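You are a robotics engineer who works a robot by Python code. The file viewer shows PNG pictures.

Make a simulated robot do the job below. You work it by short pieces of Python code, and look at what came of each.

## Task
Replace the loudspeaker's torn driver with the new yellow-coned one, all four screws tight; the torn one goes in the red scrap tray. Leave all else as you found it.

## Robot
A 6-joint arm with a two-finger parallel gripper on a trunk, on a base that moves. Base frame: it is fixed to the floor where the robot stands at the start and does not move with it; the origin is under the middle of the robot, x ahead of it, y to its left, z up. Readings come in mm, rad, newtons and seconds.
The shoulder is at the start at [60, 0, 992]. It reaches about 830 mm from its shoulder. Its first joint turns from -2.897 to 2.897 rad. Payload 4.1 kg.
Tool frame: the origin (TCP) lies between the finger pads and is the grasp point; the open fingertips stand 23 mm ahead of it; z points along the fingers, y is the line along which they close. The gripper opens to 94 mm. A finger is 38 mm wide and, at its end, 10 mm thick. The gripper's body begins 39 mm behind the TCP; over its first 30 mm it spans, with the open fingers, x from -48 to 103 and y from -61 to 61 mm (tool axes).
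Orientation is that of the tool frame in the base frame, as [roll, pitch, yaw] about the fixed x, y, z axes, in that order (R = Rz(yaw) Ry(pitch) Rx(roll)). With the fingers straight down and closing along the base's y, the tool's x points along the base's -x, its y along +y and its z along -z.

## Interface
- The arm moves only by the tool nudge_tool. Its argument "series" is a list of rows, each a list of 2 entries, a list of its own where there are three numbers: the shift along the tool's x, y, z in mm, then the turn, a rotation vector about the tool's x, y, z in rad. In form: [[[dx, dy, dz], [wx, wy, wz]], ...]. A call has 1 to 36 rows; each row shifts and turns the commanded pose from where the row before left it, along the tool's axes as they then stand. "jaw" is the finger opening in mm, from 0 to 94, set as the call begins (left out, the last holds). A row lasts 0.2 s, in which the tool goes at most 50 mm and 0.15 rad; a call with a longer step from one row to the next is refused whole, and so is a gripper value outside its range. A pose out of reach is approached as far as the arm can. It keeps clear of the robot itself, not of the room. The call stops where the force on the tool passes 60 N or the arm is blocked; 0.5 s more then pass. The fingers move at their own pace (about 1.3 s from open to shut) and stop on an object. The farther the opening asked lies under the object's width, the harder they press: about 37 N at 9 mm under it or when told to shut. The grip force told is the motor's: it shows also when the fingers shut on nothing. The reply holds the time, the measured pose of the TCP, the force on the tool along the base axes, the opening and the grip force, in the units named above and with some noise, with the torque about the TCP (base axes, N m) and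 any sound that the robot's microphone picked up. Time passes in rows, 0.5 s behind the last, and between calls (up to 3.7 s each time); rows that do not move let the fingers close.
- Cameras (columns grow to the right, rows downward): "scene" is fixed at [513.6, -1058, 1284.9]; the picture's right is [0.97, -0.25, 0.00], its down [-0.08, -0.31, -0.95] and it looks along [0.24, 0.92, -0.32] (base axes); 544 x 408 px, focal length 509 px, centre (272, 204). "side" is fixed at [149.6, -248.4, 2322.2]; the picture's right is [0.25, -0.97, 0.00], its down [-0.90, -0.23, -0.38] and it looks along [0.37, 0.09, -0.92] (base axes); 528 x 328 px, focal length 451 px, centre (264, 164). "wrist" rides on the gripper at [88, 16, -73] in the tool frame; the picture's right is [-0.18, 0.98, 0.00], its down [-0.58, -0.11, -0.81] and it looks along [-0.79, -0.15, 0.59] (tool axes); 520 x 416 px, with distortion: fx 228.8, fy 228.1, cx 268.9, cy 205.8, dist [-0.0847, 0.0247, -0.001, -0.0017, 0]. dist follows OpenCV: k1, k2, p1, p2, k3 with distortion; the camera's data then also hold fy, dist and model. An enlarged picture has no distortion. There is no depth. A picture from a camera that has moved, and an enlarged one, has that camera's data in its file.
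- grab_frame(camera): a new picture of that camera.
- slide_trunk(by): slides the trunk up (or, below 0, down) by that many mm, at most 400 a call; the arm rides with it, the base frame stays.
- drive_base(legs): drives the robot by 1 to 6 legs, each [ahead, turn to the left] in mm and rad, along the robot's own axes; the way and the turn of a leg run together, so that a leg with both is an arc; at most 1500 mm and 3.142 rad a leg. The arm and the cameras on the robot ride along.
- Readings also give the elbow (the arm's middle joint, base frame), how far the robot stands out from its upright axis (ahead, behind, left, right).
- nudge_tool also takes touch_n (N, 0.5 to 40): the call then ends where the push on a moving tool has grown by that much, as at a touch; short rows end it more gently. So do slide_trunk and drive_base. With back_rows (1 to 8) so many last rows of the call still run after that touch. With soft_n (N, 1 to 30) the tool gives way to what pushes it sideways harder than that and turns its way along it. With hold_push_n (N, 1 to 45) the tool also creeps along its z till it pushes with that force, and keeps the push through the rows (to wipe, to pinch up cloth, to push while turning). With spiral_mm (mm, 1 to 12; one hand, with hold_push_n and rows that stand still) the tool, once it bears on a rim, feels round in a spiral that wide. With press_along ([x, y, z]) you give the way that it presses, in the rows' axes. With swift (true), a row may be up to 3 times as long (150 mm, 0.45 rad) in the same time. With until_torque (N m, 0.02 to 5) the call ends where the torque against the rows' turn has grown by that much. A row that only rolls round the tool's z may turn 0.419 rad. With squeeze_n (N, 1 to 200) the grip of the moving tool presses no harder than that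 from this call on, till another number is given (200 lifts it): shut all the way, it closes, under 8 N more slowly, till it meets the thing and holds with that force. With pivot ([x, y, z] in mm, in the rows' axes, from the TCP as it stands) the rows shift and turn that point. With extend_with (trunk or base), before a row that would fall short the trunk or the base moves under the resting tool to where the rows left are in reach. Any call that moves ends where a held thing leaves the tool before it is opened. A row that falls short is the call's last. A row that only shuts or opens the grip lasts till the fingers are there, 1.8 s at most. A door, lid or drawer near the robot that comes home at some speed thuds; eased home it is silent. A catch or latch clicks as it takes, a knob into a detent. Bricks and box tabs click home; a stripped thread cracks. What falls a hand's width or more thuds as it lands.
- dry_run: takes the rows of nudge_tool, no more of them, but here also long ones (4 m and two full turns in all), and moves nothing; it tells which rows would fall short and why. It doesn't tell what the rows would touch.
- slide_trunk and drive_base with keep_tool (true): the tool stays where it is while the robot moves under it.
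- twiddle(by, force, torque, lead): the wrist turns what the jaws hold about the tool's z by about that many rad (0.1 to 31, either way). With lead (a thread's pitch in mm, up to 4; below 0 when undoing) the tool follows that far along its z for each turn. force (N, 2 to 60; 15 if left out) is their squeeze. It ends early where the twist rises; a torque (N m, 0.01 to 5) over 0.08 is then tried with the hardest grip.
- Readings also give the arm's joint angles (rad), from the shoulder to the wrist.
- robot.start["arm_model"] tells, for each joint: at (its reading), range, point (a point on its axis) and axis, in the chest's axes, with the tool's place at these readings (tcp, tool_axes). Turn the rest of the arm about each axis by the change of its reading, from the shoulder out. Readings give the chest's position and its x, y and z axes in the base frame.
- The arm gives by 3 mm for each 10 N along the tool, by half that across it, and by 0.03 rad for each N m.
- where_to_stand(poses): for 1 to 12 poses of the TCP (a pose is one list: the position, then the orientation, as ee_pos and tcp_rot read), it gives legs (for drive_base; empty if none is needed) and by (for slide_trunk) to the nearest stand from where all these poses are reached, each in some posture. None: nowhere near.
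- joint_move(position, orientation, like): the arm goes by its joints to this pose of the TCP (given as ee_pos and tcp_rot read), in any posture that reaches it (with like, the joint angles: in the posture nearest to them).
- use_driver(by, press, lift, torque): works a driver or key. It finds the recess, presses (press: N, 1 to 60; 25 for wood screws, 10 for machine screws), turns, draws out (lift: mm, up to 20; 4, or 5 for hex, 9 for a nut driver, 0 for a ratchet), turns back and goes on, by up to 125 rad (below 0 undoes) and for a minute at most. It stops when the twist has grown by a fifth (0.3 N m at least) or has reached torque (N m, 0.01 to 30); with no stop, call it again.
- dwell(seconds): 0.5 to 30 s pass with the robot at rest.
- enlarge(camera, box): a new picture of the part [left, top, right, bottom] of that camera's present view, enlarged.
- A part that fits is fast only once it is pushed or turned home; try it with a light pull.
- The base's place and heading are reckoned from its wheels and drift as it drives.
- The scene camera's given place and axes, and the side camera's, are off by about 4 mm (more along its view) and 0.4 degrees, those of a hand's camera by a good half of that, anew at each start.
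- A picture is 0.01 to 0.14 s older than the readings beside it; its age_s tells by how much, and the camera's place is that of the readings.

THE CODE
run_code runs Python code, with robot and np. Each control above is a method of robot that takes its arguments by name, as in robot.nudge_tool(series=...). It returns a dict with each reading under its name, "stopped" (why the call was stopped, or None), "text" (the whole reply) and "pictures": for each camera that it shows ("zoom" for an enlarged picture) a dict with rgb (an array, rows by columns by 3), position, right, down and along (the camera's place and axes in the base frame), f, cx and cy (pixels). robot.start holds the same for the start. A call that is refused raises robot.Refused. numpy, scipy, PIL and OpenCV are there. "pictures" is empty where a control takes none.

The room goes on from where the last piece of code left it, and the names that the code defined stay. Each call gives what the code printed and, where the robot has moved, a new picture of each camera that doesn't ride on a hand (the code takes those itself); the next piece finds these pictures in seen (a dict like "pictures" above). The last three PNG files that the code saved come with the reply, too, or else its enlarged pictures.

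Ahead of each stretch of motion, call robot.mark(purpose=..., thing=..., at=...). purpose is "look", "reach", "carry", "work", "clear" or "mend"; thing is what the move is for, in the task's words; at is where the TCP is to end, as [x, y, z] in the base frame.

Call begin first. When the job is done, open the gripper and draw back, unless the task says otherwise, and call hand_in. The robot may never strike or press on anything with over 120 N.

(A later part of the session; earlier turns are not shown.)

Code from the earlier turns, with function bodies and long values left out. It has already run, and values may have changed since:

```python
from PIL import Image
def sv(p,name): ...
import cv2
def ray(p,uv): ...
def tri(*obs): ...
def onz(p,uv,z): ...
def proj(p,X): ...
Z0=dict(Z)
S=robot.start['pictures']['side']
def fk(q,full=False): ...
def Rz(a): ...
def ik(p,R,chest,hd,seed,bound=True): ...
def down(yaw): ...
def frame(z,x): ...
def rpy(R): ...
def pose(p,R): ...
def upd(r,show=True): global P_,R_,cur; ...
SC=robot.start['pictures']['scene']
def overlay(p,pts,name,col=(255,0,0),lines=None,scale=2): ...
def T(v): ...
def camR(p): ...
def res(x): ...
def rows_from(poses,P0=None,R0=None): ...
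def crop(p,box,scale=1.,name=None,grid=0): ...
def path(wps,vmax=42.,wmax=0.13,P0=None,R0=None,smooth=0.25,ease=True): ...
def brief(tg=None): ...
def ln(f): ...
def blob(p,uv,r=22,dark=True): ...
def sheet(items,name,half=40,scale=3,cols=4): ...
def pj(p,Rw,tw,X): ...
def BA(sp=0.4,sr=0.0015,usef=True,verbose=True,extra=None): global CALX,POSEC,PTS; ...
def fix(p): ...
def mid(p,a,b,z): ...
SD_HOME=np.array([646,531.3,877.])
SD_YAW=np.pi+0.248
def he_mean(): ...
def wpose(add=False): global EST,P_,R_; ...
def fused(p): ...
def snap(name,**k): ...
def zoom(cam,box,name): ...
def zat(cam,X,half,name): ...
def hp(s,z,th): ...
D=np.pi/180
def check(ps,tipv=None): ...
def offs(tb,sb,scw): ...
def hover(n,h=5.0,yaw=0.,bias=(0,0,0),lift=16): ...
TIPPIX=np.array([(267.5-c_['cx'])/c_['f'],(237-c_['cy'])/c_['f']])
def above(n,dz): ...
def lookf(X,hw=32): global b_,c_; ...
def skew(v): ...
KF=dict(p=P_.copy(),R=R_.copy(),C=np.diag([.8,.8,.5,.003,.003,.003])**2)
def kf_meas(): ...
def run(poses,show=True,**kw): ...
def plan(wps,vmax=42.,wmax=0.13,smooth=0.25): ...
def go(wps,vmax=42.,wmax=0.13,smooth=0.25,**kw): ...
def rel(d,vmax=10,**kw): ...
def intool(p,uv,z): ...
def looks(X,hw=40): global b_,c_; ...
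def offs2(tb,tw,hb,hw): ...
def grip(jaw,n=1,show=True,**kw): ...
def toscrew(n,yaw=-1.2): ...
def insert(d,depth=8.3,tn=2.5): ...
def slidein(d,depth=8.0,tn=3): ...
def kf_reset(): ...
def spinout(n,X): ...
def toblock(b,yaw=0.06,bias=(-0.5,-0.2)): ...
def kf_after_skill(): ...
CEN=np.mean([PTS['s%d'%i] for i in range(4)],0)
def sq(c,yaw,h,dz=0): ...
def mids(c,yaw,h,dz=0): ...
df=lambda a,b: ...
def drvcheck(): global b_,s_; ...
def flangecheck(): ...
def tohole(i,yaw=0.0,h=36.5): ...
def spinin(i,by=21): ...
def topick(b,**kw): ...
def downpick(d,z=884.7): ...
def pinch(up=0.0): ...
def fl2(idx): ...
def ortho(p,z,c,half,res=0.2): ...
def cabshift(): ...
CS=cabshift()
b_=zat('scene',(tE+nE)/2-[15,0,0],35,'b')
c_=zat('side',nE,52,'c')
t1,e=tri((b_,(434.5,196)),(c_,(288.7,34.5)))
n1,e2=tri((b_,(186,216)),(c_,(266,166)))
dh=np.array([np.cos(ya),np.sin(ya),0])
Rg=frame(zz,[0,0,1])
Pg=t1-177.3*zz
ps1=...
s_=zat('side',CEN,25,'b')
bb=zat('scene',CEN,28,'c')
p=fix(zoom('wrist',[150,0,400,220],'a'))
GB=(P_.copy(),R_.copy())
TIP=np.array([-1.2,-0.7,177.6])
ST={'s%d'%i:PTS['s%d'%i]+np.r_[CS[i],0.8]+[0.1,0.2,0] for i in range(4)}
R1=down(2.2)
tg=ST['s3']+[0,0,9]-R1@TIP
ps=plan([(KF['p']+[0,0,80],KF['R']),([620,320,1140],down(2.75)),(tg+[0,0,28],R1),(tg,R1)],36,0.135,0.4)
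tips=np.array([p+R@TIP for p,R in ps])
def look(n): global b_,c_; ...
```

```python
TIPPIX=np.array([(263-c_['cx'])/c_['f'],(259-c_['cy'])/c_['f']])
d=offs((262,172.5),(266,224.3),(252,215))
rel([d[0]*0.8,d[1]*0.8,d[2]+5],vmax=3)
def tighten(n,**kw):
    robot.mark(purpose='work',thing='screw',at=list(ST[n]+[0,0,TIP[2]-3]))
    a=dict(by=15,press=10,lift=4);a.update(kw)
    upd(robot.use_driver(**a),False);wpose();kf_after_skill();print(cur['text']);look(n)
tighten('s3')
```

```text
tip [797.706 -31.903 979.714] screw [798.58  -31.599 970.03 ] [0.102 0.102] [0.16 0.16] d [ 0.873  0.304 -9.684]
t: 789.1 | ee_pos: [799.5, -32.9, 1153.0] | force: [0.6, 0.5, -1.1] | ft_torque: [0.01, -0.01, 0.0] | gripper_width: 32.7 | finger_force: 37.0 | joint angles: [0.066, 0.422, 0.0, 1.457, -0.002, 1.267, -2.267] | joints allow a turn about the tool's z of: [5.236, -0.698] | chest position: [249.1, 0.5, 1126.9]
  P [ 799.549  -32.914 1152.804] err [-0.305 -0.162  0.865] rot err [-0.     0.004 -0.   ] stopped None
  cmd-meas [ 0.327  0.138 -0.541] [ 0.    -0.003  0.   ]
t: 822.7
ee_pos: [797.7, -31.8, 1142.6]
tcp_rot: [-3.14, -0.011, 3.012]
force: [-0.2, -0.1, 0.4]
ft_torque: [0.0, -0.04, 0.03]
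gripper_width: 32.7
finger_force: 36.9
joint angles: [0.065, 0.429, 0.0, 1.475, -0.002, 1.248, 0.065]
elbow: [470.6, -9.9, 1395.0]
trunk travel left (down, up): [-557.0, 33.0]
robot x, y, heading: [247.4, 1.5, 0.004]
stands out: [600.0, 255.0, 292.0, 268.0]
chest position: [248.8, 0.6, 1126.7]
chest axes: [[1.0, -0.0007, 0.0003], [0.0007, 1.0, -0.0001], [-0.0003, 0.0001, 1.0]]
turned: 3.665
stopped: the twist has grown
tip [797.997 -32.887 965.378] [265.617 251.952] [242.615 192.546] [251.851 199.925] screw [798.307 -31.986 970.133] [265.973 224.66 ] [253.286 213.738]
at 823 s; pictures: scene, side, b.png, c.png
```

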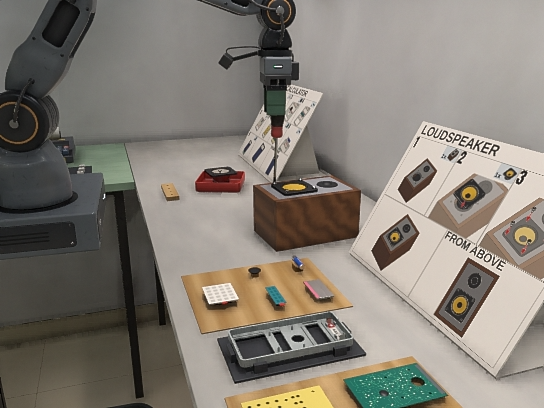

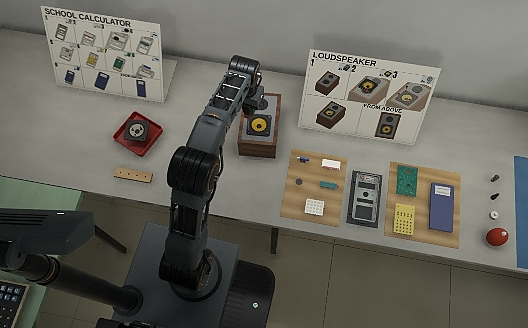

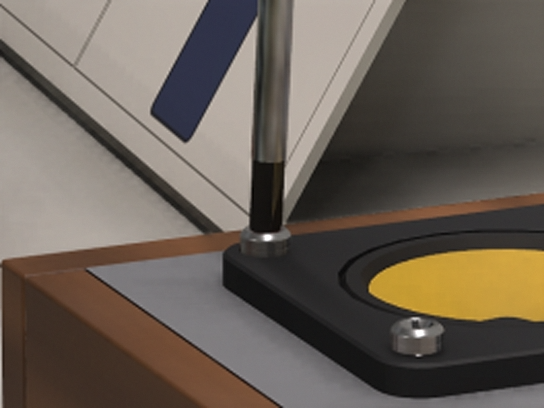

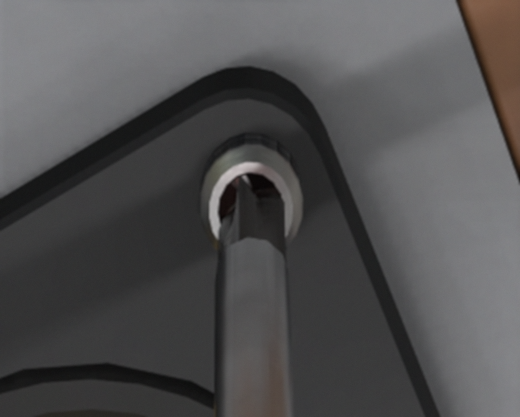

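```python
def hover(n,h=7.0,yaw=0.,lift=17):
    R=down(yaw);tg=ST[n]+[0,0,h]-R@TIP
    robot.mark(purpose='work',thing='screw',at=list(tg))
    p,Rk=KF['p'],KF['R'];up=p+[0,0,lift]
    go([(up,Rk),(np.r_[tg[:2],max(up[2],tg[2]+7)],R),(tg,R)],vmax=10,wmax=0.145)
TIP=np.array([-1.3,0.1,177.1])
hover('s1');look('s1')
def crossview(names,name='a.png'):
    ims=[]
    for n in names:
        p=zat('wrist',ST[n],22,'t');im,_,_,_=ortho(p,969.0,ST[n],8,0.05);ims.append((255*(im[::-1]/255.)**0.8).astype(np.uint8))
    Image.fromarray(np.hstack(ims)).save(name)
crossview(['s3'])
for n in 'abc': Image.open(n+'.png').save(n+'.png')
```

```text
t: 825.5 | ee_pos: [869.6, -85.5, 1153.6] | force: [0.4, 0.5, 0.1] | ft_torque: [-0.04, 0.04, -0.02] | gripper_width: 32.7 | finger_force: 36.9 | joint angles: [0.15, 0.703, 0.0, 1.007, -0.003, 1.435, -0.152] | joints allow a turn about the tool's z of: [3.142, -2.793] | chest position: [249.3, 0.5, 1126.9]
  P [ 870.109  -85.369 1153.799] err [ 0.814  0.845 -0.756] rot err [-0.003  0.003  0.002] stopped None
  cmd-meas [-0.18  -0.163  0.034] [ 0.001 -0.    -0.   ]
tip [870.894 -85.816 976.696] [274.039 179.7  ] [262.946 241.227] [263.017 246.985] screw [870.594 -86.114 970.455] [272.061 215.141] [259.335 210.891]
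at 826 s; pictures: scene, side, a.png, b.png, c.png
```

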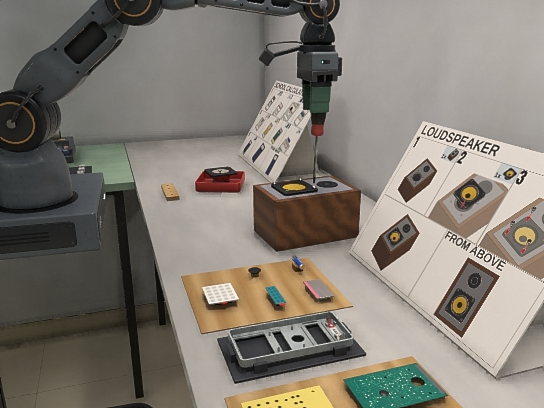

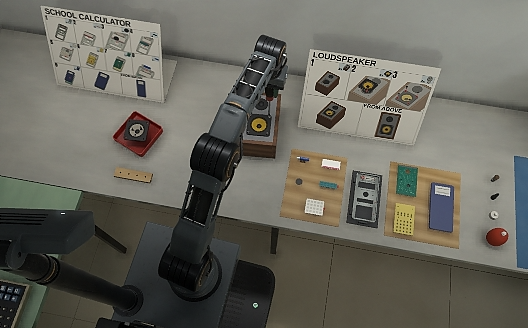

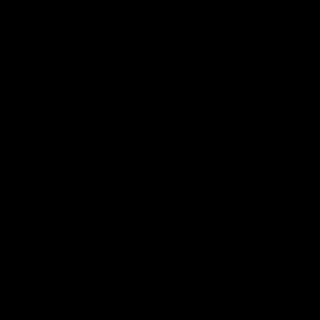

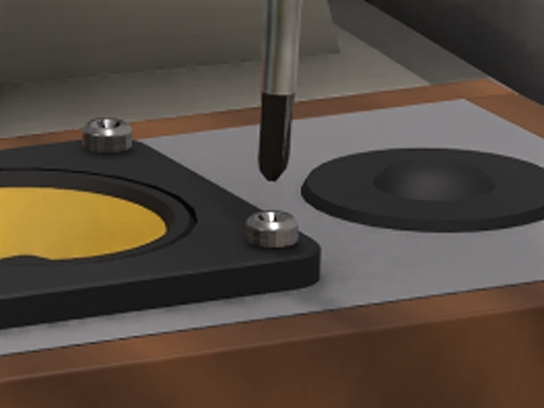

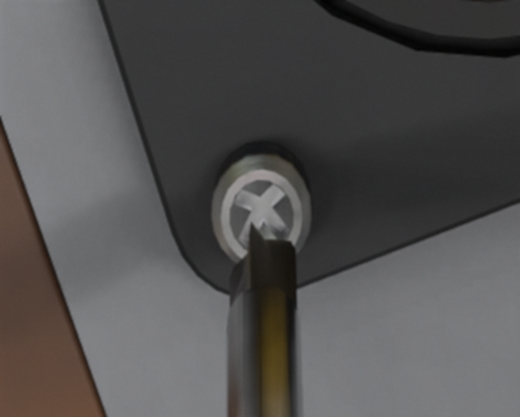

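```python
d=offs((272,181),(272.5,215.5),(261.5,217))
tighten('s1')
```

```text
tip [870.946 -85.793 976.585] screw [870.92  -85.965 970.381] [0.407 0.407] [0.189 0.189] d [-0.026 -0.172 -6.204]
t: 867.1
ee_pos: [870.7, -85.6, 1143.9]
tcp_rot: [-3.137, -0.005, 2.471]
force: [-1.1, 0.2, 0.5]
ft_torque: [0.01, 0.09, 0.03]
gripper_width: 32.8
finger_force: 37.1
joint angles: [0.15, 0.716, 0.0, 1.018, -0.002, 1.415, 0.52]
elbow: [538.4, -35.0, 1340.5]
trunk travel left (down, up): [-557.0, 33.0]
robot x, y, heading: [247.4, 1.5, 0.004]
stands out: [674.0, 255.0, 292.0, 268.0]
chest position: [248.9, 0.6, 1126.7]
chest axes: [[1.0, -0.0006, 0.0001], [0.0006, 1.0, -0.0001], [-0.0001, 0.0001, 1.0]]
turned: 5.55
stopped: the twist has grown
tip [871.19  -86.586 966.041] [275.609 240.206] [263.264 200.625] [263.334 206.241] screw [870.594 -86.114 970.455] [272.061 215.141] [261.398 210.106]
at 867 s; pictures: scene, side, b.png, c.png
```

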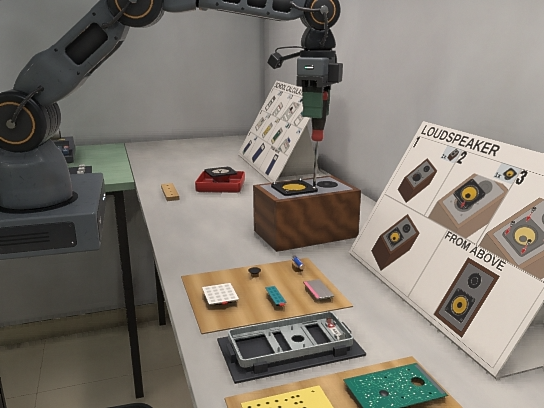

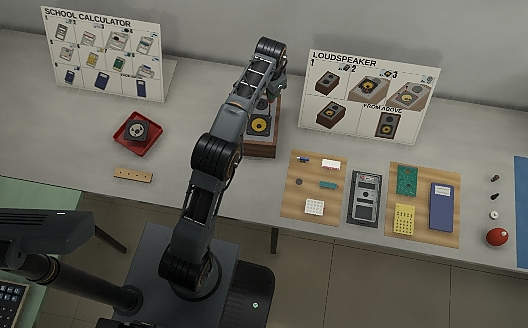

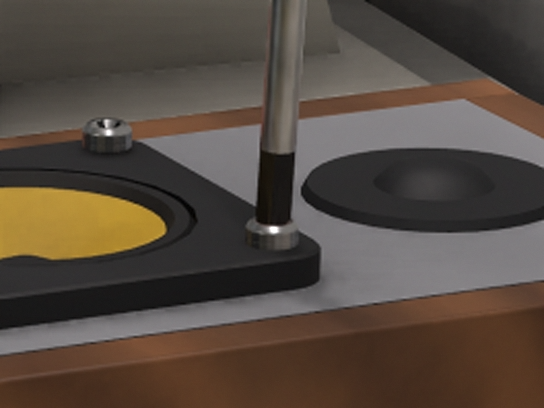

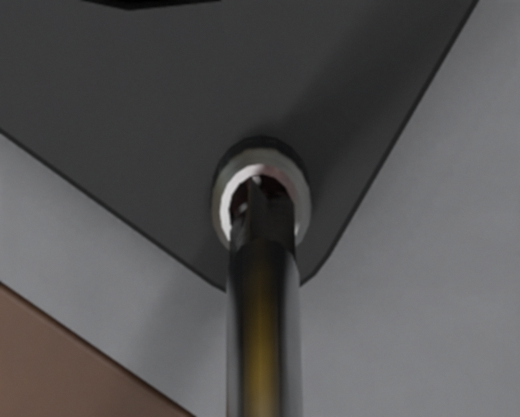

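```python
hover('s2',yaw=-0.3);look('s2')
```

```text
t: 869.6 | ee_pos: [803.0, -95.7, 1154.0] | force: [1.1, 0.1, 0.7] | ft_torque: [0.01, -0.01, 0.01] | gripper_width: 32.8 | finger_force: 37.4 | joint angles: [0.19, 0.457, 0.0, 1.4, 0.0, 1.278, 0.117] | joints allow a turn about the tool's z of: [2.793, -2.967] | chest position: [249.1, 0.5, 1126.9]
  P [ 804.052  -95.348 1154.154] err [-2.242 -0.392 -0.148] rot err [-0.001 -0.008 -0.008] stopped None
  cmd-meas [ 0.561  0.292 -0.015] [0.001 0.001 0.004]
tip [806.698 -95.833 977.069] [265.862 185.328] [252.548 234.842] [252.617 240.445] screw [807.566 -95.245 970.202] [269.504 223.061] [262.41  211.066]
at 870 s; pictures: scene, side, b.png, c.png
```

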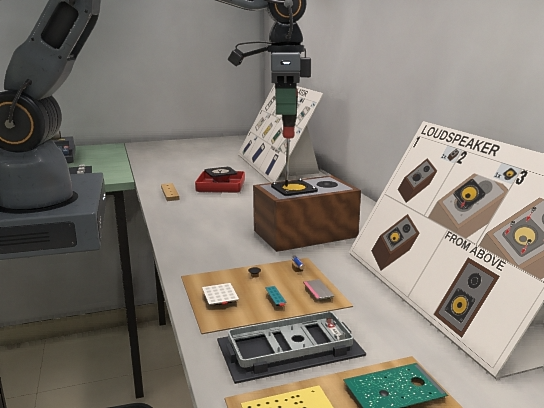

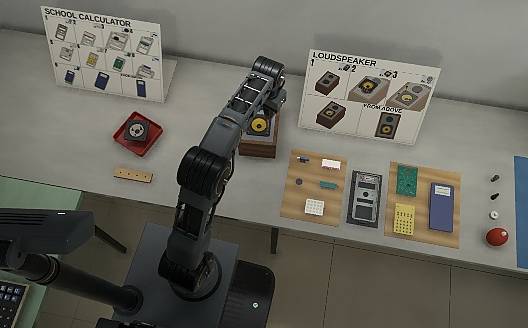

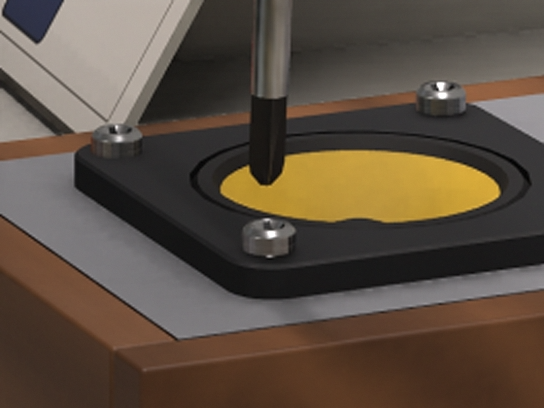

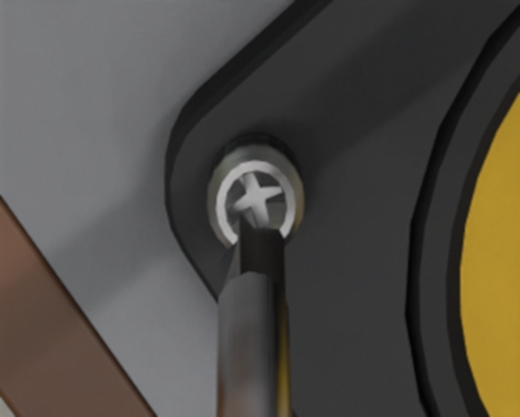

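```python
TIPPIX=np.array([(252-c_['cx'])/c_['f'],(235-c_['cy'])/c_['f']])
d=offs((265.5,185),(270,223.5),(256,207))
tighten('s2')
```

```text
tip [806.643 -95.866 977.147] screw [807.269 -95.675 970.191] [0.018 0.018] [0.258 0.258] d [ 0.626  0.191 -6.956]
t: 910.2
ee_pos: [803.1, -94.3, 1142.7]
tcp_rot: [3.125, -0.005, 1.082]
force: [0.8, -0.2, 0.1]
ft_torque: [0.0, 0.03, -0.02]
gripper_width: 32.8
finger_force: 36.8
joint angles: [0.187, 0.457, 0.0, 1.431, 0.0, 1.234, 1.871]
elbow: [474.6, -33.3, 1388.6]
trunk travel left (down, up): [-557.0, 33.0]
robot x, y, heading: [247.4, 1.5, 0.004]
stands out: [636.0, 255.0, 292.0, 268.0]
chest position: [248.9, 0.6, 1126.7]
chest axes: [[1.0, -0.0007, 0.0001], [0.0007, 1.0, -0.0001], [-0.0001, 0.0001, 1.0]]
turned: 2.793
stopped: the twist has grown
tip [807.273 -96.052 966.083] [269.015 247.953] [263.362 206.269] [262.798 206.432] screw [807.566 -95.245 970.202] [269.504 223.061] [260.966 213.583]
at 910 s; pictures: scene, side, b.png, c.png
```

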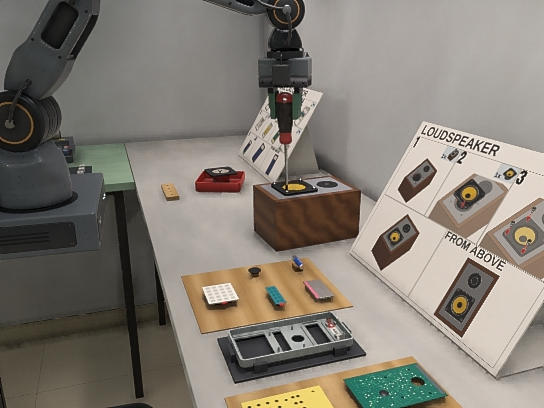

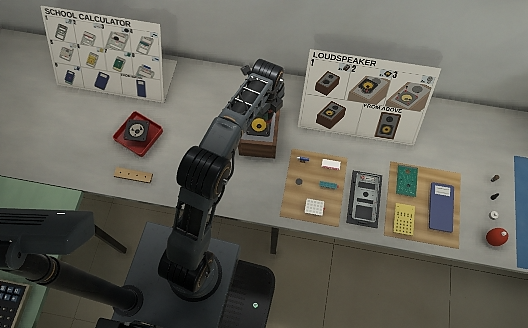

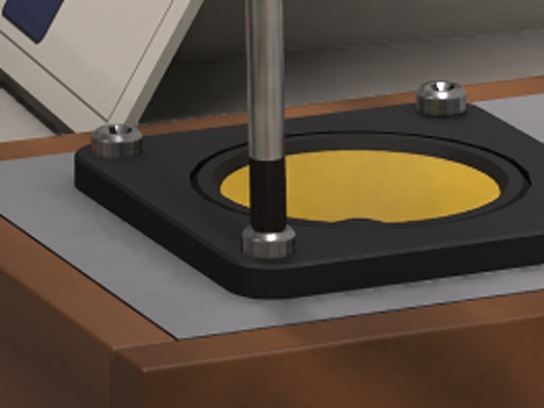

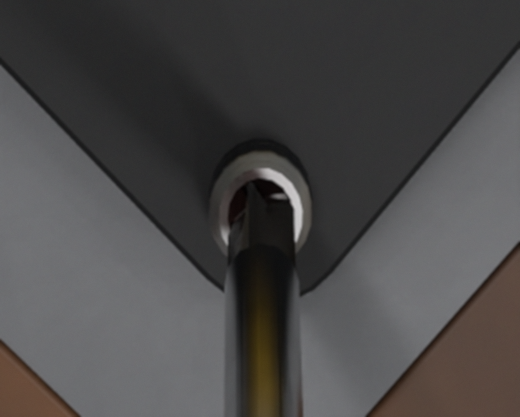

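```python
hover('s0',yaw=-0.3);look('s0')
```

```text
t: 913.8 | ee_pos: [860.0, -22.4, 1153.8] | force: [-0.8, 0.6, -1.4] | ft_torque: [-0.01, 0.02, -0.02] | gripper_width: 32.8 | finger_force: 36.9 | joint angles: [0.04, 0.634, 0.0, 1.122, 0.0, 1.386, 0.258] | joints allow a turn about the tool's z of: [2.618, -3.142] | chest position: [249.2, 0.8, 1126.9]
  P [ 860.104  -21.718 1153.953] err [-0.025  0.728 -0.536] rot err [-0.    -0.     0.002] stopped None
  cmd-meas [-0.043 -0.259  0.024] [-0.     0.    -0.001]
tip [861.46  -22.037 976.854] [267.469 185.238] [262.848 234.842] [262.3 235. ] screw [861.4   -22.735 970.389] [267.761 220.747] [255.846 210.669]
at 914 s; pictures: scene, side, b.png, c.png
```

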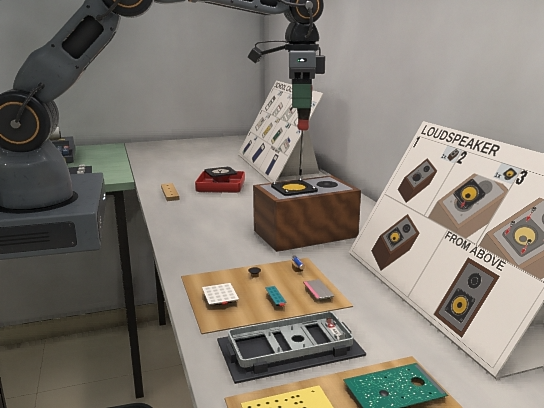

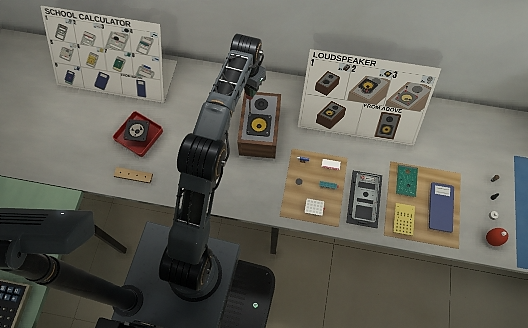

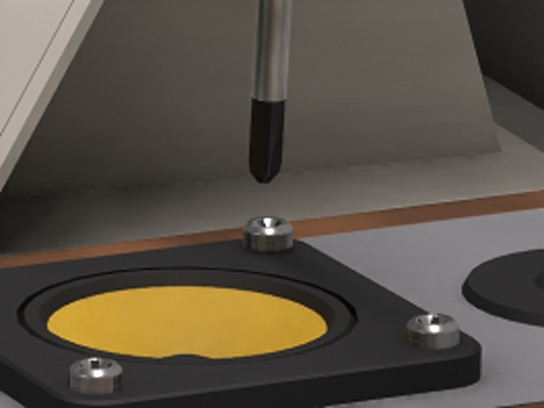

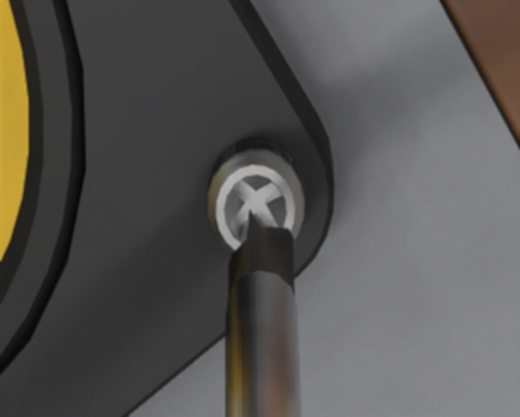

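```python
d=offs((264.5,183),(268.5,221.5),(256,211))
tighten('s0')
def headcmp(name='a.png'):
    old=fix(Z0['d']);new=fix(robot.enlarge(camera='scene',box=[250,160,340,228])['pictures']['zoom'])
    acc=new['rgb'].astype(float)
    for k in range(3): acc+=robot.enlarge(camera='scene',box=[250,160,340,228])['pictures']['zoom']['rgb']
    new['rgb']=(acc/4).astype(np.uint8);rows=[]
    for p,sh_ in((old,np.zeros((4,2))),(new,CS)):
        t=[]
        for i in range(4):
            u,v=proj(p,PTS['s%d'%i]+np.r_[sh_[i],0]);k=7
            M=np.array([[k,0,130-k*(u-.5)],[0,k,70-k*(v-.5)]]);im=cv2.warpAffine(p['rgb'],M,(260,220),flags=cv2.INTER_CUBIC);im=(255*(im/255.)**0.7).astype(np.uint8)
            for y in (42,70,140): im[y,::6]=(255,0,0)
            t.append(im)
        rows.append(np.hstack(t))
    Image.fromarray(np.vstack(rows)).save(name)
headcmp()
```

```text
tip [861.106 -21.959 977.34 ] screw [861.504 -22.766 970.239] [0.192 0.192] [0.029 0.029] d [ 0.398 -0.806 -7.1  ]
t: 948.7
ee_pos: [862.1, -22.3, 1143.2]
tcp_rot: [-3.139, -0.002, 1.319]
force: [-0.2, -0.1, -0.5]
ft_torque: [0.0, -0.04, -0.04]
gripper_width: 32.8
finger_force: 37.2
joint angles: [0.042, 0.648, 0.0, 1.131, 0.002, 1.367, 1.778]
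elbow: [524.6, -11.3, 1356.0]
trunk travel left (down, up): [-557.0, 33.0]
robot x, y, heading: [247.4, 1.5, 0.004]
stands out: [674.0, 255.0, 292.0, 268.0]
chest position: [248.9, 0.6, 1126.7]
chest axes: [[1.0, -0.0007, 0.0002], [0.0007, 1.0, -0.0001], [-0.0002, 0.0001, 1.0]]
turned: 4.974
stopped: the twist has grown
tip [861.82  -23.953 966.053] [271.662 245.443] [274.462 206.269] [273.898 206.432] screw [861.4   -22.735 970.389] [267.761 220.747] [264.009 213.52 ]
at 949 s; pictures: scene, side, b.png, c.png, a.png
```

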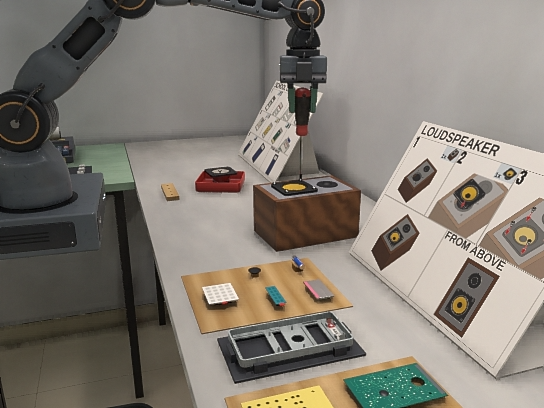

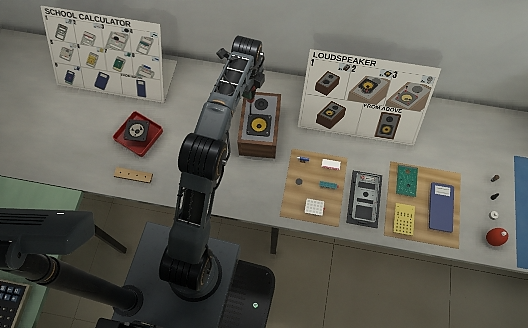

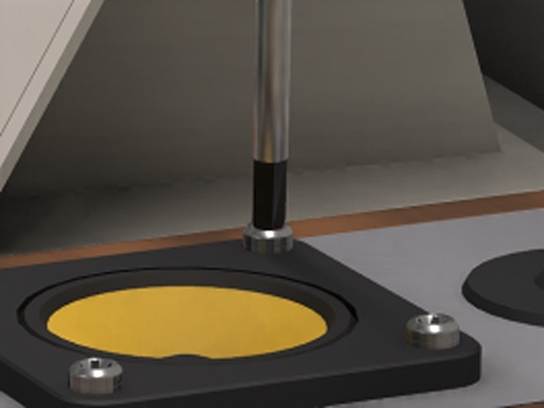

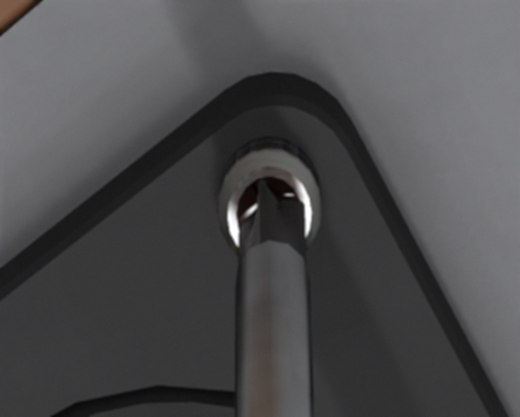

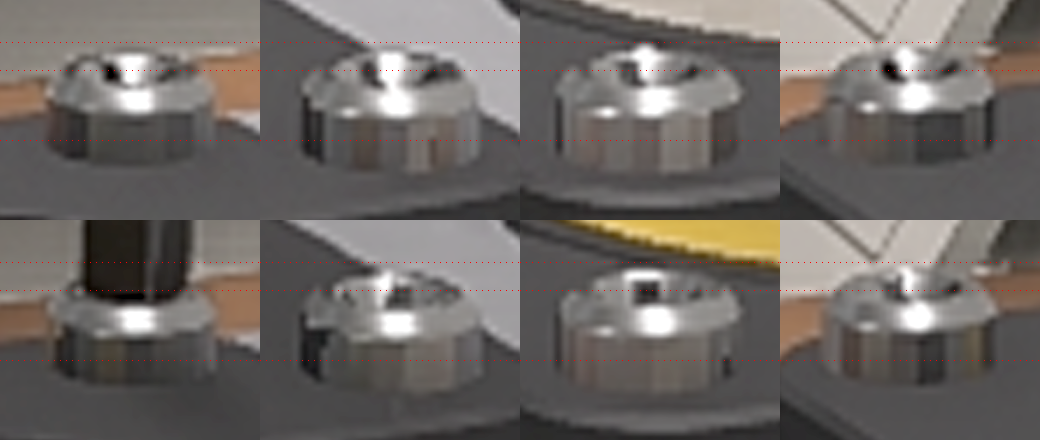

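```python
Pg,Rg=GB
p,Rk=KF['p'],KF['R']
ps1=[(p+[0,0,7],Rk)]+path([(p+[0,0,42],Rk),([780,110,1180],down(-0.1)),([700,220,1160],down(1.4))],32,0.148,p+[0,0,7],Rk,0.4,ease=False)
ps2=path([([620,320,1140],down(2.75)),(Pg+[0,0,80],Rg),(Pg+[0,0,10],Rg)],34,0.145,ps1[-1][0],ps1[-1][1],0.4)
print(len(ps1),len(ps2));check((ps1+ps2)[::2]+ps2[-1:],TIP)
```

```text
24 24
[[   0.04    0.64    1.11    0.      1.39    1.78    0.    861.82  -23.95  973.05]
 [   0.02    0.61    1.07    0.      1.47    1.66    0.    855.67  -13.79 1007.66]
 [  -0.02    0.55    1.16    0.      1.43    1.41    0.    842.      8.88 1006.78]
 [  -0.06    0.5     1.24    0.      1.4     1.16    0.    828.29   31.65 1005.83]
 [  -0.11    0.46    1.32    0.      1.37    0.91    0.    814.34   54.41 1004.53]
 [  -0.16    0.42    1.38    0.      1.35    0.67    0.    800.1    77.11 1002.85]
 [  -0.21    0.38    1.44    0.      1.32    0.42    0.    785.56   99.74 1000.79]
 [  -0.26    0.35    1.49    0.      1.3     0.18    0.    770.69  122.26  998.36]
 [  -0.31    0.33    1.53    0.      1.28   -0.06    0.    755.5   144.62  995.54]
 [  -0.37    0.31    1.57    0.      1.26   -0.3     0.    739.99  166.79  992.34]
 [  -0.42    0.29    1.6     0.      1.25   -0.54    0.    724.19  188.74  988.75]
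 [  -0.48    0.28    1.63    0.      1.23   -0.77    0.    708.16  210.48  984.86]
 [  -0.53    0.27    1.65    0.      1.22   -0.94    0.    695.87  226.51  981.86]
 [  -0.59    0.26    1.67   -0.      1.2    -1.16    0.    678.96  247.2   977.61]
 [  -0.65    0.26    1.7    -0.03    1.17   -1.35    0.    665.73  265.47  970.73]
 [  -0.74    0.25    1.75   -0.09    1.1    -1.48    0.    658.37  282.05  960.51]
 [  -0.83    0.23    1.82   -0.19    1.     -1.54    0.    656.9   298.84  948.09]
 [  -0.93    0.23    1.91   -0.36    0.88   -1.5     0.    660.7   317.27  935.2 ]
 [  -1.05    0.24    2.     -0.64    0.77   -1.32    0.    668.42  338.23  924.  ]
 [  -1.18    0.3     2.09   -1.04    0.73   -0.98    0.    677.79  362.03  916.91]
 [  -1.31    0.42    2.15   -1.44    0.84   -0.59    0.    685.38  388.27  916.13]
 [  -1.42    0.62    2.15   -1.7     1.09   -0.32    0.    686.    416.27  922.42]
 [  -1.5     0.85    2.07   -1.82    1.34   -0.19    0.    676.62  442.57  923.17]
 [  -1.52    1.07    1.96   -1.86    1.44   -0.11    0.    670.86  452.24  881.37]
 [  -1.52    1.12    1.92   -1.86    1.45   -0.09    0.    670.86  452.25  864.9 ]]
every row is in reach
at 949 s; pictures: scene, side
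```

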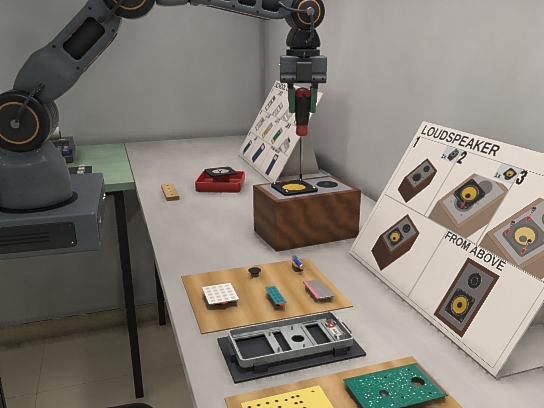

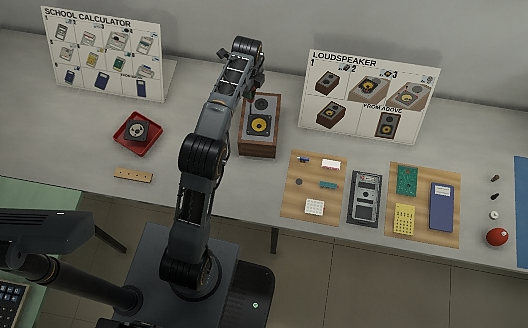

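```python
robot.mark(purpose='carry',thing='screwdriver',at=list(Pg))
run(ps1,show=False)
go([([620,320,1145],down(2.75)),(Pg+[0,0,85],Rg),(Pg+[0,0,11],Rg)],34,0.145,0.4)
go([(Pg+[0,0,-3],Rg)],vmax=2.5,touch_n=2.5)
assert P_[2]<874.5
grip(52,n=2)
zoom('wrist',[150,0,400,220],'a');b_=zat('scene',(t1+n1)/2-[15,0,0],35,'b');c_=zat('side',n1,52,'c')
overlay(b_,[t1,n1],'b.png');overlay(c_,[t1,n1],'c.png')
```

```text
t: 959.0 | ee_pos: [499.0, 406.2, 885.4] | force: [0.5, -0.2, -0.6] | ft_torque: [0.03, 0.05, 0.03] | gripper_width: 32.8 | finger_force: 37.1 | joint angles: [-1.515, 1.107, 0.0, 1.944, -1.869, 1.447, -0.082] | joints allow a turn about the tool's z of: [2.967, -2.793] | chest position: [249.1, 0.8, 1126.9]
  P [499.875 406.114 884.737] err [-0.067 -3.257  1.066] rot err [0.001 0.004 0.005] stopped None
  cmd-meas [-0.87   0.874 -0.475] [-0.003 -0.002 -0.001]
t: 961.0 | ee_pos: [498.5, 409.7, 873.9] | force: [-0.1, 0.0, -0.1] | ft_torque: [-0.04, 0.03, -0.03] | gripper_width: 32.8 | finger_force: 36.6 | joint angles: [-1.515, 1.15, 0.0, 1.897, -1.864, 1.452, -0.087] | joints allow a turn about the tool's z of: [2.967, -2.793] | chest position: [249.0, 0.8, 1126.8] | stopped in row 7: the force on the tool changed by as much as was asked; the commanded pose now lies on the row's line, as far along as the tool got
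  P [499.764 410.473 872.993] err [-0.178  1.102  3.321] rot err [ 0.002 -0.002  0.001] stopped stopped in row 7: the force on the tool changed by as much as was asked; the commanded pose now lies on the row's line, as far along as the tool got
  cmd-meas [ 0.076 -0.963 -0.362] [-0.001  0.002 -0.001]
t: 962.0 | ee_pos: [498.4, 409.9, 873.8] | force: [-0.8, -0.3, 0.8] | mean force: [0.06, 0.15, 0.01] | ft_torque: [0.03, -0.03, 0.0] | gripper_width: 51.6 | finger_force: 0.0 | joint angles: [-1.515, 1.152, 0.0, 1.895, -1.864, 1.452, -0.087] | joints allow a turn about the tool's z of: [2.967, -2.793] | chest position: [249.0, 0.7, 1126.9]
  P [499.673 410.657 872.762]
at 962 s; pictures: scene, side, a.png, b.png, c.png
```

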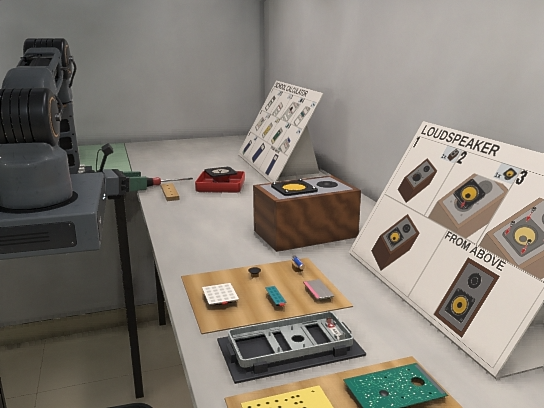

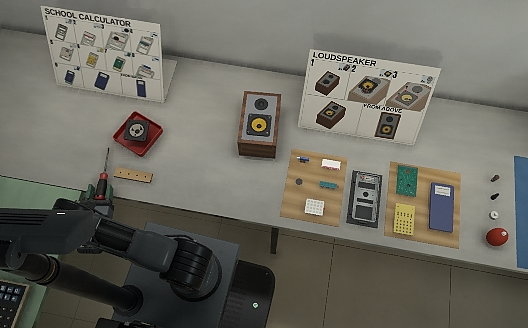

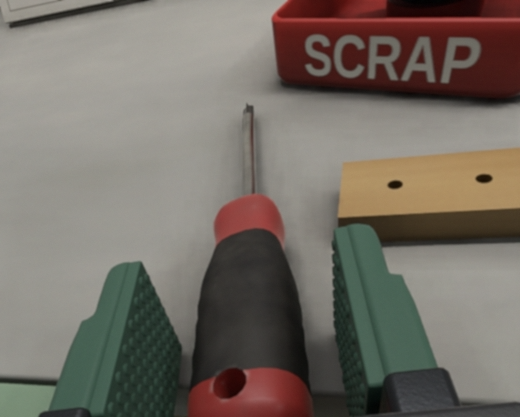

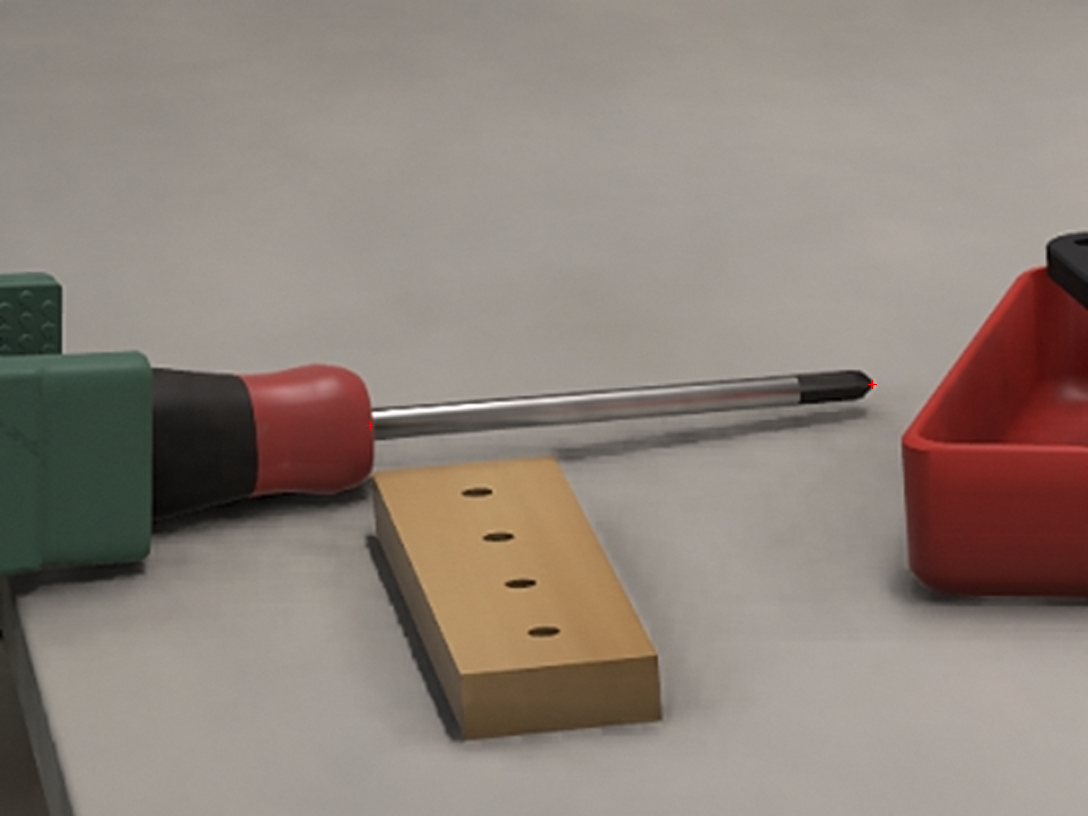

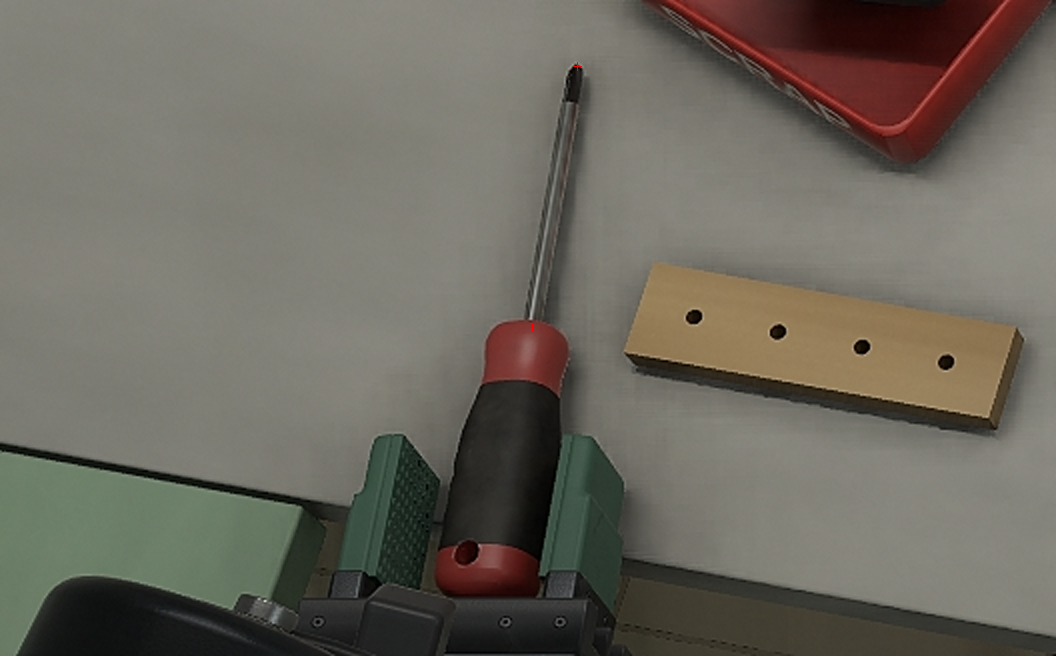

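```python
B0=t1-206.3*dh+[0,0.3,0];B0[2]=0
ps=plan([hp(25,879,0.096),hp(23,884,16*D),hp(24,890,45*D),hp(40,887,82*D),hp(48,883,90*D)],vmax=10,wmax=0.12)
Rd=down(SD_YAW);pe=hp(48,877,90*D)
home=path([(pe[0]+[0,0,42],pe[1]),(SD_HOME+[0,0,42],Rd),(SD_HOME+[0,0,-3],Rd)],28,0.13,pe[0],pe[1])
print(len(ps),len(home),robot.dry_run(series=rows_from(ps+[pe]+home,KF['p'],KF['R']))['text'])
print(ik(SD_HOME,Rd,np.array(cur['chest position']),0,[-1,1.3,0,0.7,0,1.1,-2.4]))
robot.mark(purpose='reach',thing='screwdriver',at=list(pe[0]))
run(ps)
go([pe],vmax=3,touch_n=3)
zoom('wrist',[170,60,400,230],'a');
```

```text
15 11 every row is in reach
(array([-1.005,  1.312,  0.   ,  0.722,  0.   ,  1.108, -2.385]), np.float64(4.889370349830094e-13))
t: 965.4 | ee_pos: [517.7, 414.8, 883.7] | force: [-0.1, 0.2, 0.7] | ft_torque: [0.0, -0.01, 0.0] | gripper_width: 51.6 | finger_force: 0.1 | joint angles: [-1.105, 0.791, 0.0, 1.765, 0.0, 0.581, -2.279] | joints allow a turn about the tool's z of: [5.236, -0.698] | chest position: [249.1, 0.6, 1126.9]
  P [517.583 414.824 883.585] err [0.05  0.155 0.585] rot err [ 0.005 -0.    -0.002] stopped None
  cmd-meas [-0.023 -0.214 -0.289] [-0.004  0.     0.002]
t: 966.4 | ee_pos: [516.4, 415.2, 877.5] | force: [0.5, 0.8, 0.0] | ft_torque: [-0.01, 0.04, 0.0] | gripper_width: 51.6 | finger_force: 0.0 | joint angles: [-1.107, 0.805, 0.0, 1.765, -0.002, 0.567, -2.278] | joints allow a turn about the tool's z of: [5.236, -0.698] | chest position: [249.0, 0.7, 1126.9]
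  P [517.08  414.777 876.784] err [-0.453  0.108 -0.216] rot err [ 0.004 -0.003 -0.002] stopped None
  cmd-meas [ 0.286 -0.165  0.172] [-0.004  0.002  0.002]
at 966 s; pictures: scene, side, a.png
```

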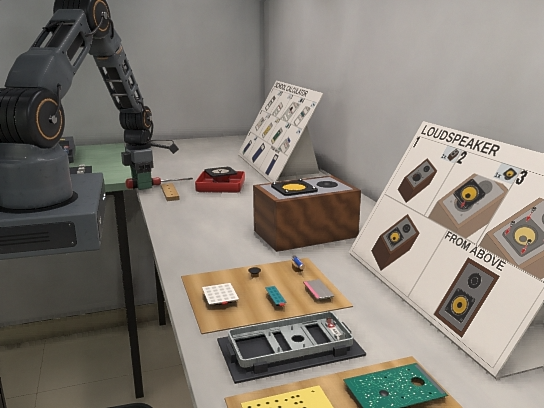

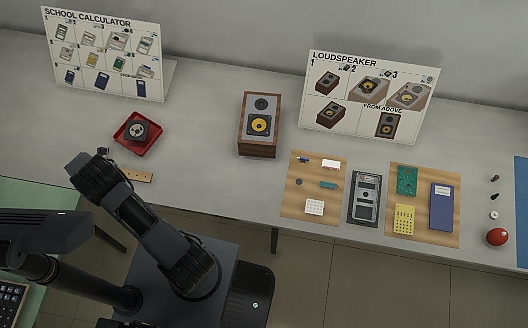

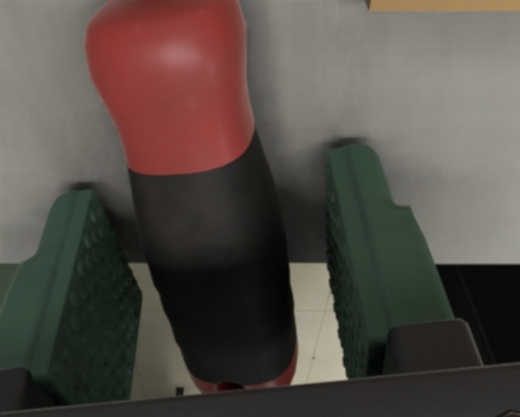

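```python
grip(0)
assert 30<cur['gripper_width']<35
H_=SD_HOME+[-0.8,-0.3,0]
robot.mark(purpose='carry',thing='screwdriver',at=list(H_))
go([(KF['p']+[0,0,42],KF['R']),(H_+[0,0,42],Rd),(H_+[0,0,8],Rd)],vmax=28)
go([(H_+[0,0,-2.5],Rd)],vmax=2.5,touch_n=2.5)
assert P_[2]<879
robot.mark(purpose='clear',thing='screwdriver',at=[560,400,1060])
grip(56,n=2)
rel([0,0,55],vmax=25,show=False)
go([(np.array([560,400,1060.]),down(SD_YAW-0.2))],vmax=32,jaw=94)
s1=robot.grab_frame(camera='side')['pictures']['side'];s2=robot.grab_frame(camera='scene')['pictures']['scene']
CS=cabshift();headcmp('h.png')
im1=robot.enlarge(camera='scene',box=[155,150,255,225])['pictures']['zoom']['rgb'];im2=robot.enlarge(camera='scene',box=[250,160,340,228])['pictures']['zoom']['rgb']
Image.fromarray(np.vstack([np.hstack([Z0['b']['rgb'],Z0['d']['rgb']]),np.hstack([im1,im2])])).save('a.png')
Image.fromarray(np.hstack([df(s2,SC),np.pad(df(s1,S),((0,80),(0,0),(0,0)))])).save('b.png')
Image.open('h.png').save('c.png')
```

```text
t: 967.4 | ee_pos: [517.5, 414.2, 876.4] | force: [-1.9, 1.1, 0.7] | mean force: [-0.34, -0.26, -0.13] | ft_torque: [0.01, 0.0, 0.0] | gripper_width: 32.5 | finger_force: 37.2 | joint angles: [-1.105, 0.806, 0.0, 1.763, -0.002, 0.567, -2.278] | joints allow a turn about the tool's z of: [5.236, -0.698] | chest position: [248.9, 0.7, 1126.9]
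  P [517.568 414.617 876.161]
t: 969.8 | ee_pos: [645.9, 531.7, 885.5] | force: [0.2, -0.4, -1.8] | ft_torque: [0.0, 0.06, 0.01] | gripper_width: 32.5 | finger_force: 37.2 | joint angles: [-1.007, 1.304, 0.0, 0.712, 0.002, 1.122, -2.379] | joints allow a turn about the tool's z of: [5.411, -0.524] | chest position: [249.1, 0.8, 1126.9]
  P [646.531 532.66  884.906] err [ 1.331  1.66  -0.094] rot err [ 0.003  0.    -0.006] stopped None
  cmd-meas [-1.041 -1.461  0.056] [-0.003  0.     0.006]
t: 971.8 | ee_pos: [644.6, 531.6, 876.8] | force: [0.4, -0.5, 0.9] | ft_torque: [-0.03, -0.05, -0.02] | gripper_width: 32.5 | finger_force: 36.9 | joint angles: [-1.007, 1.311, 0.0, 0.724, 0.0, 1.103, -2.377] | joints allow a turn about the tool's z of: [5.411, -0.524] | chest position: [249.0, 0.6, 1126.9] | stopped in row 6: the force on the tool changed by as much as was asked; the commanded pose now lies on the row's line, as far along as the tool got
  P [645.072 531.511 876.7  ] err [-0.128  0.511  2.2  ] rot err [ 0.002 -0.002 -0.006] stopped stopped in row 6: the force on the tool changed by as much as was asked; the commanded pose now lies on the row's line, as far along as the tool got
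  cmd-meas [ 0.12  -0.43  -0.007] [-0.002  0.002  0.005]
t: 972.7 | ee_pos: [644.6, 531.8, 876.6] | force: [-0.3, 1.1, -0.3] | mean force: [-0.1, -0.37, 0.12] | ft_torque: [0.02, -0.03, -0.03] | gripper_width: 55.7 | finger_force: 0.1 | joint angles: [-1.007, 1.311, 0.0, 0.724, 0.0, 1.103, -2.377] | joints allow a turn about the tool's z of: [5.411, -0.524] | chest position: [249.0, 0.7, 1126.9]
  P [645.013 531.677 876.536]
t: 976.1 | ee_pos: [560.6, 399.9, 1061.5] | force: [0.4, 0.2, -0.1] | ft_torque: [0.0, -0.01, -0.02] | gripper_width: 93.4 | finger_force: 0.0 | joint angles: [-1.007, 0.459, 0.0, 1.686, 0.007, 1.0, -2.187] | joints allow a turn about the tool's z of: [5.061, -0.698] | chest position: [249.0, 0.7, 1126.9]
  P [ 560.905  400.037 1061.541] err [0.905 0.037 1.541] rot err [ 0.001  0.006 -0.001] stopped None
  cmd-meas [-0.507 -0.052 -0.936] [-0.001 -0.005  0.001]
cabinet shift at holes [[0.24, -0.31], [0.05, -0.34], [0.03, -0.15], [0.21, -0.13]] 0.999
at 976 s; pictures: scene, side, a.png, b.png, c.png
```

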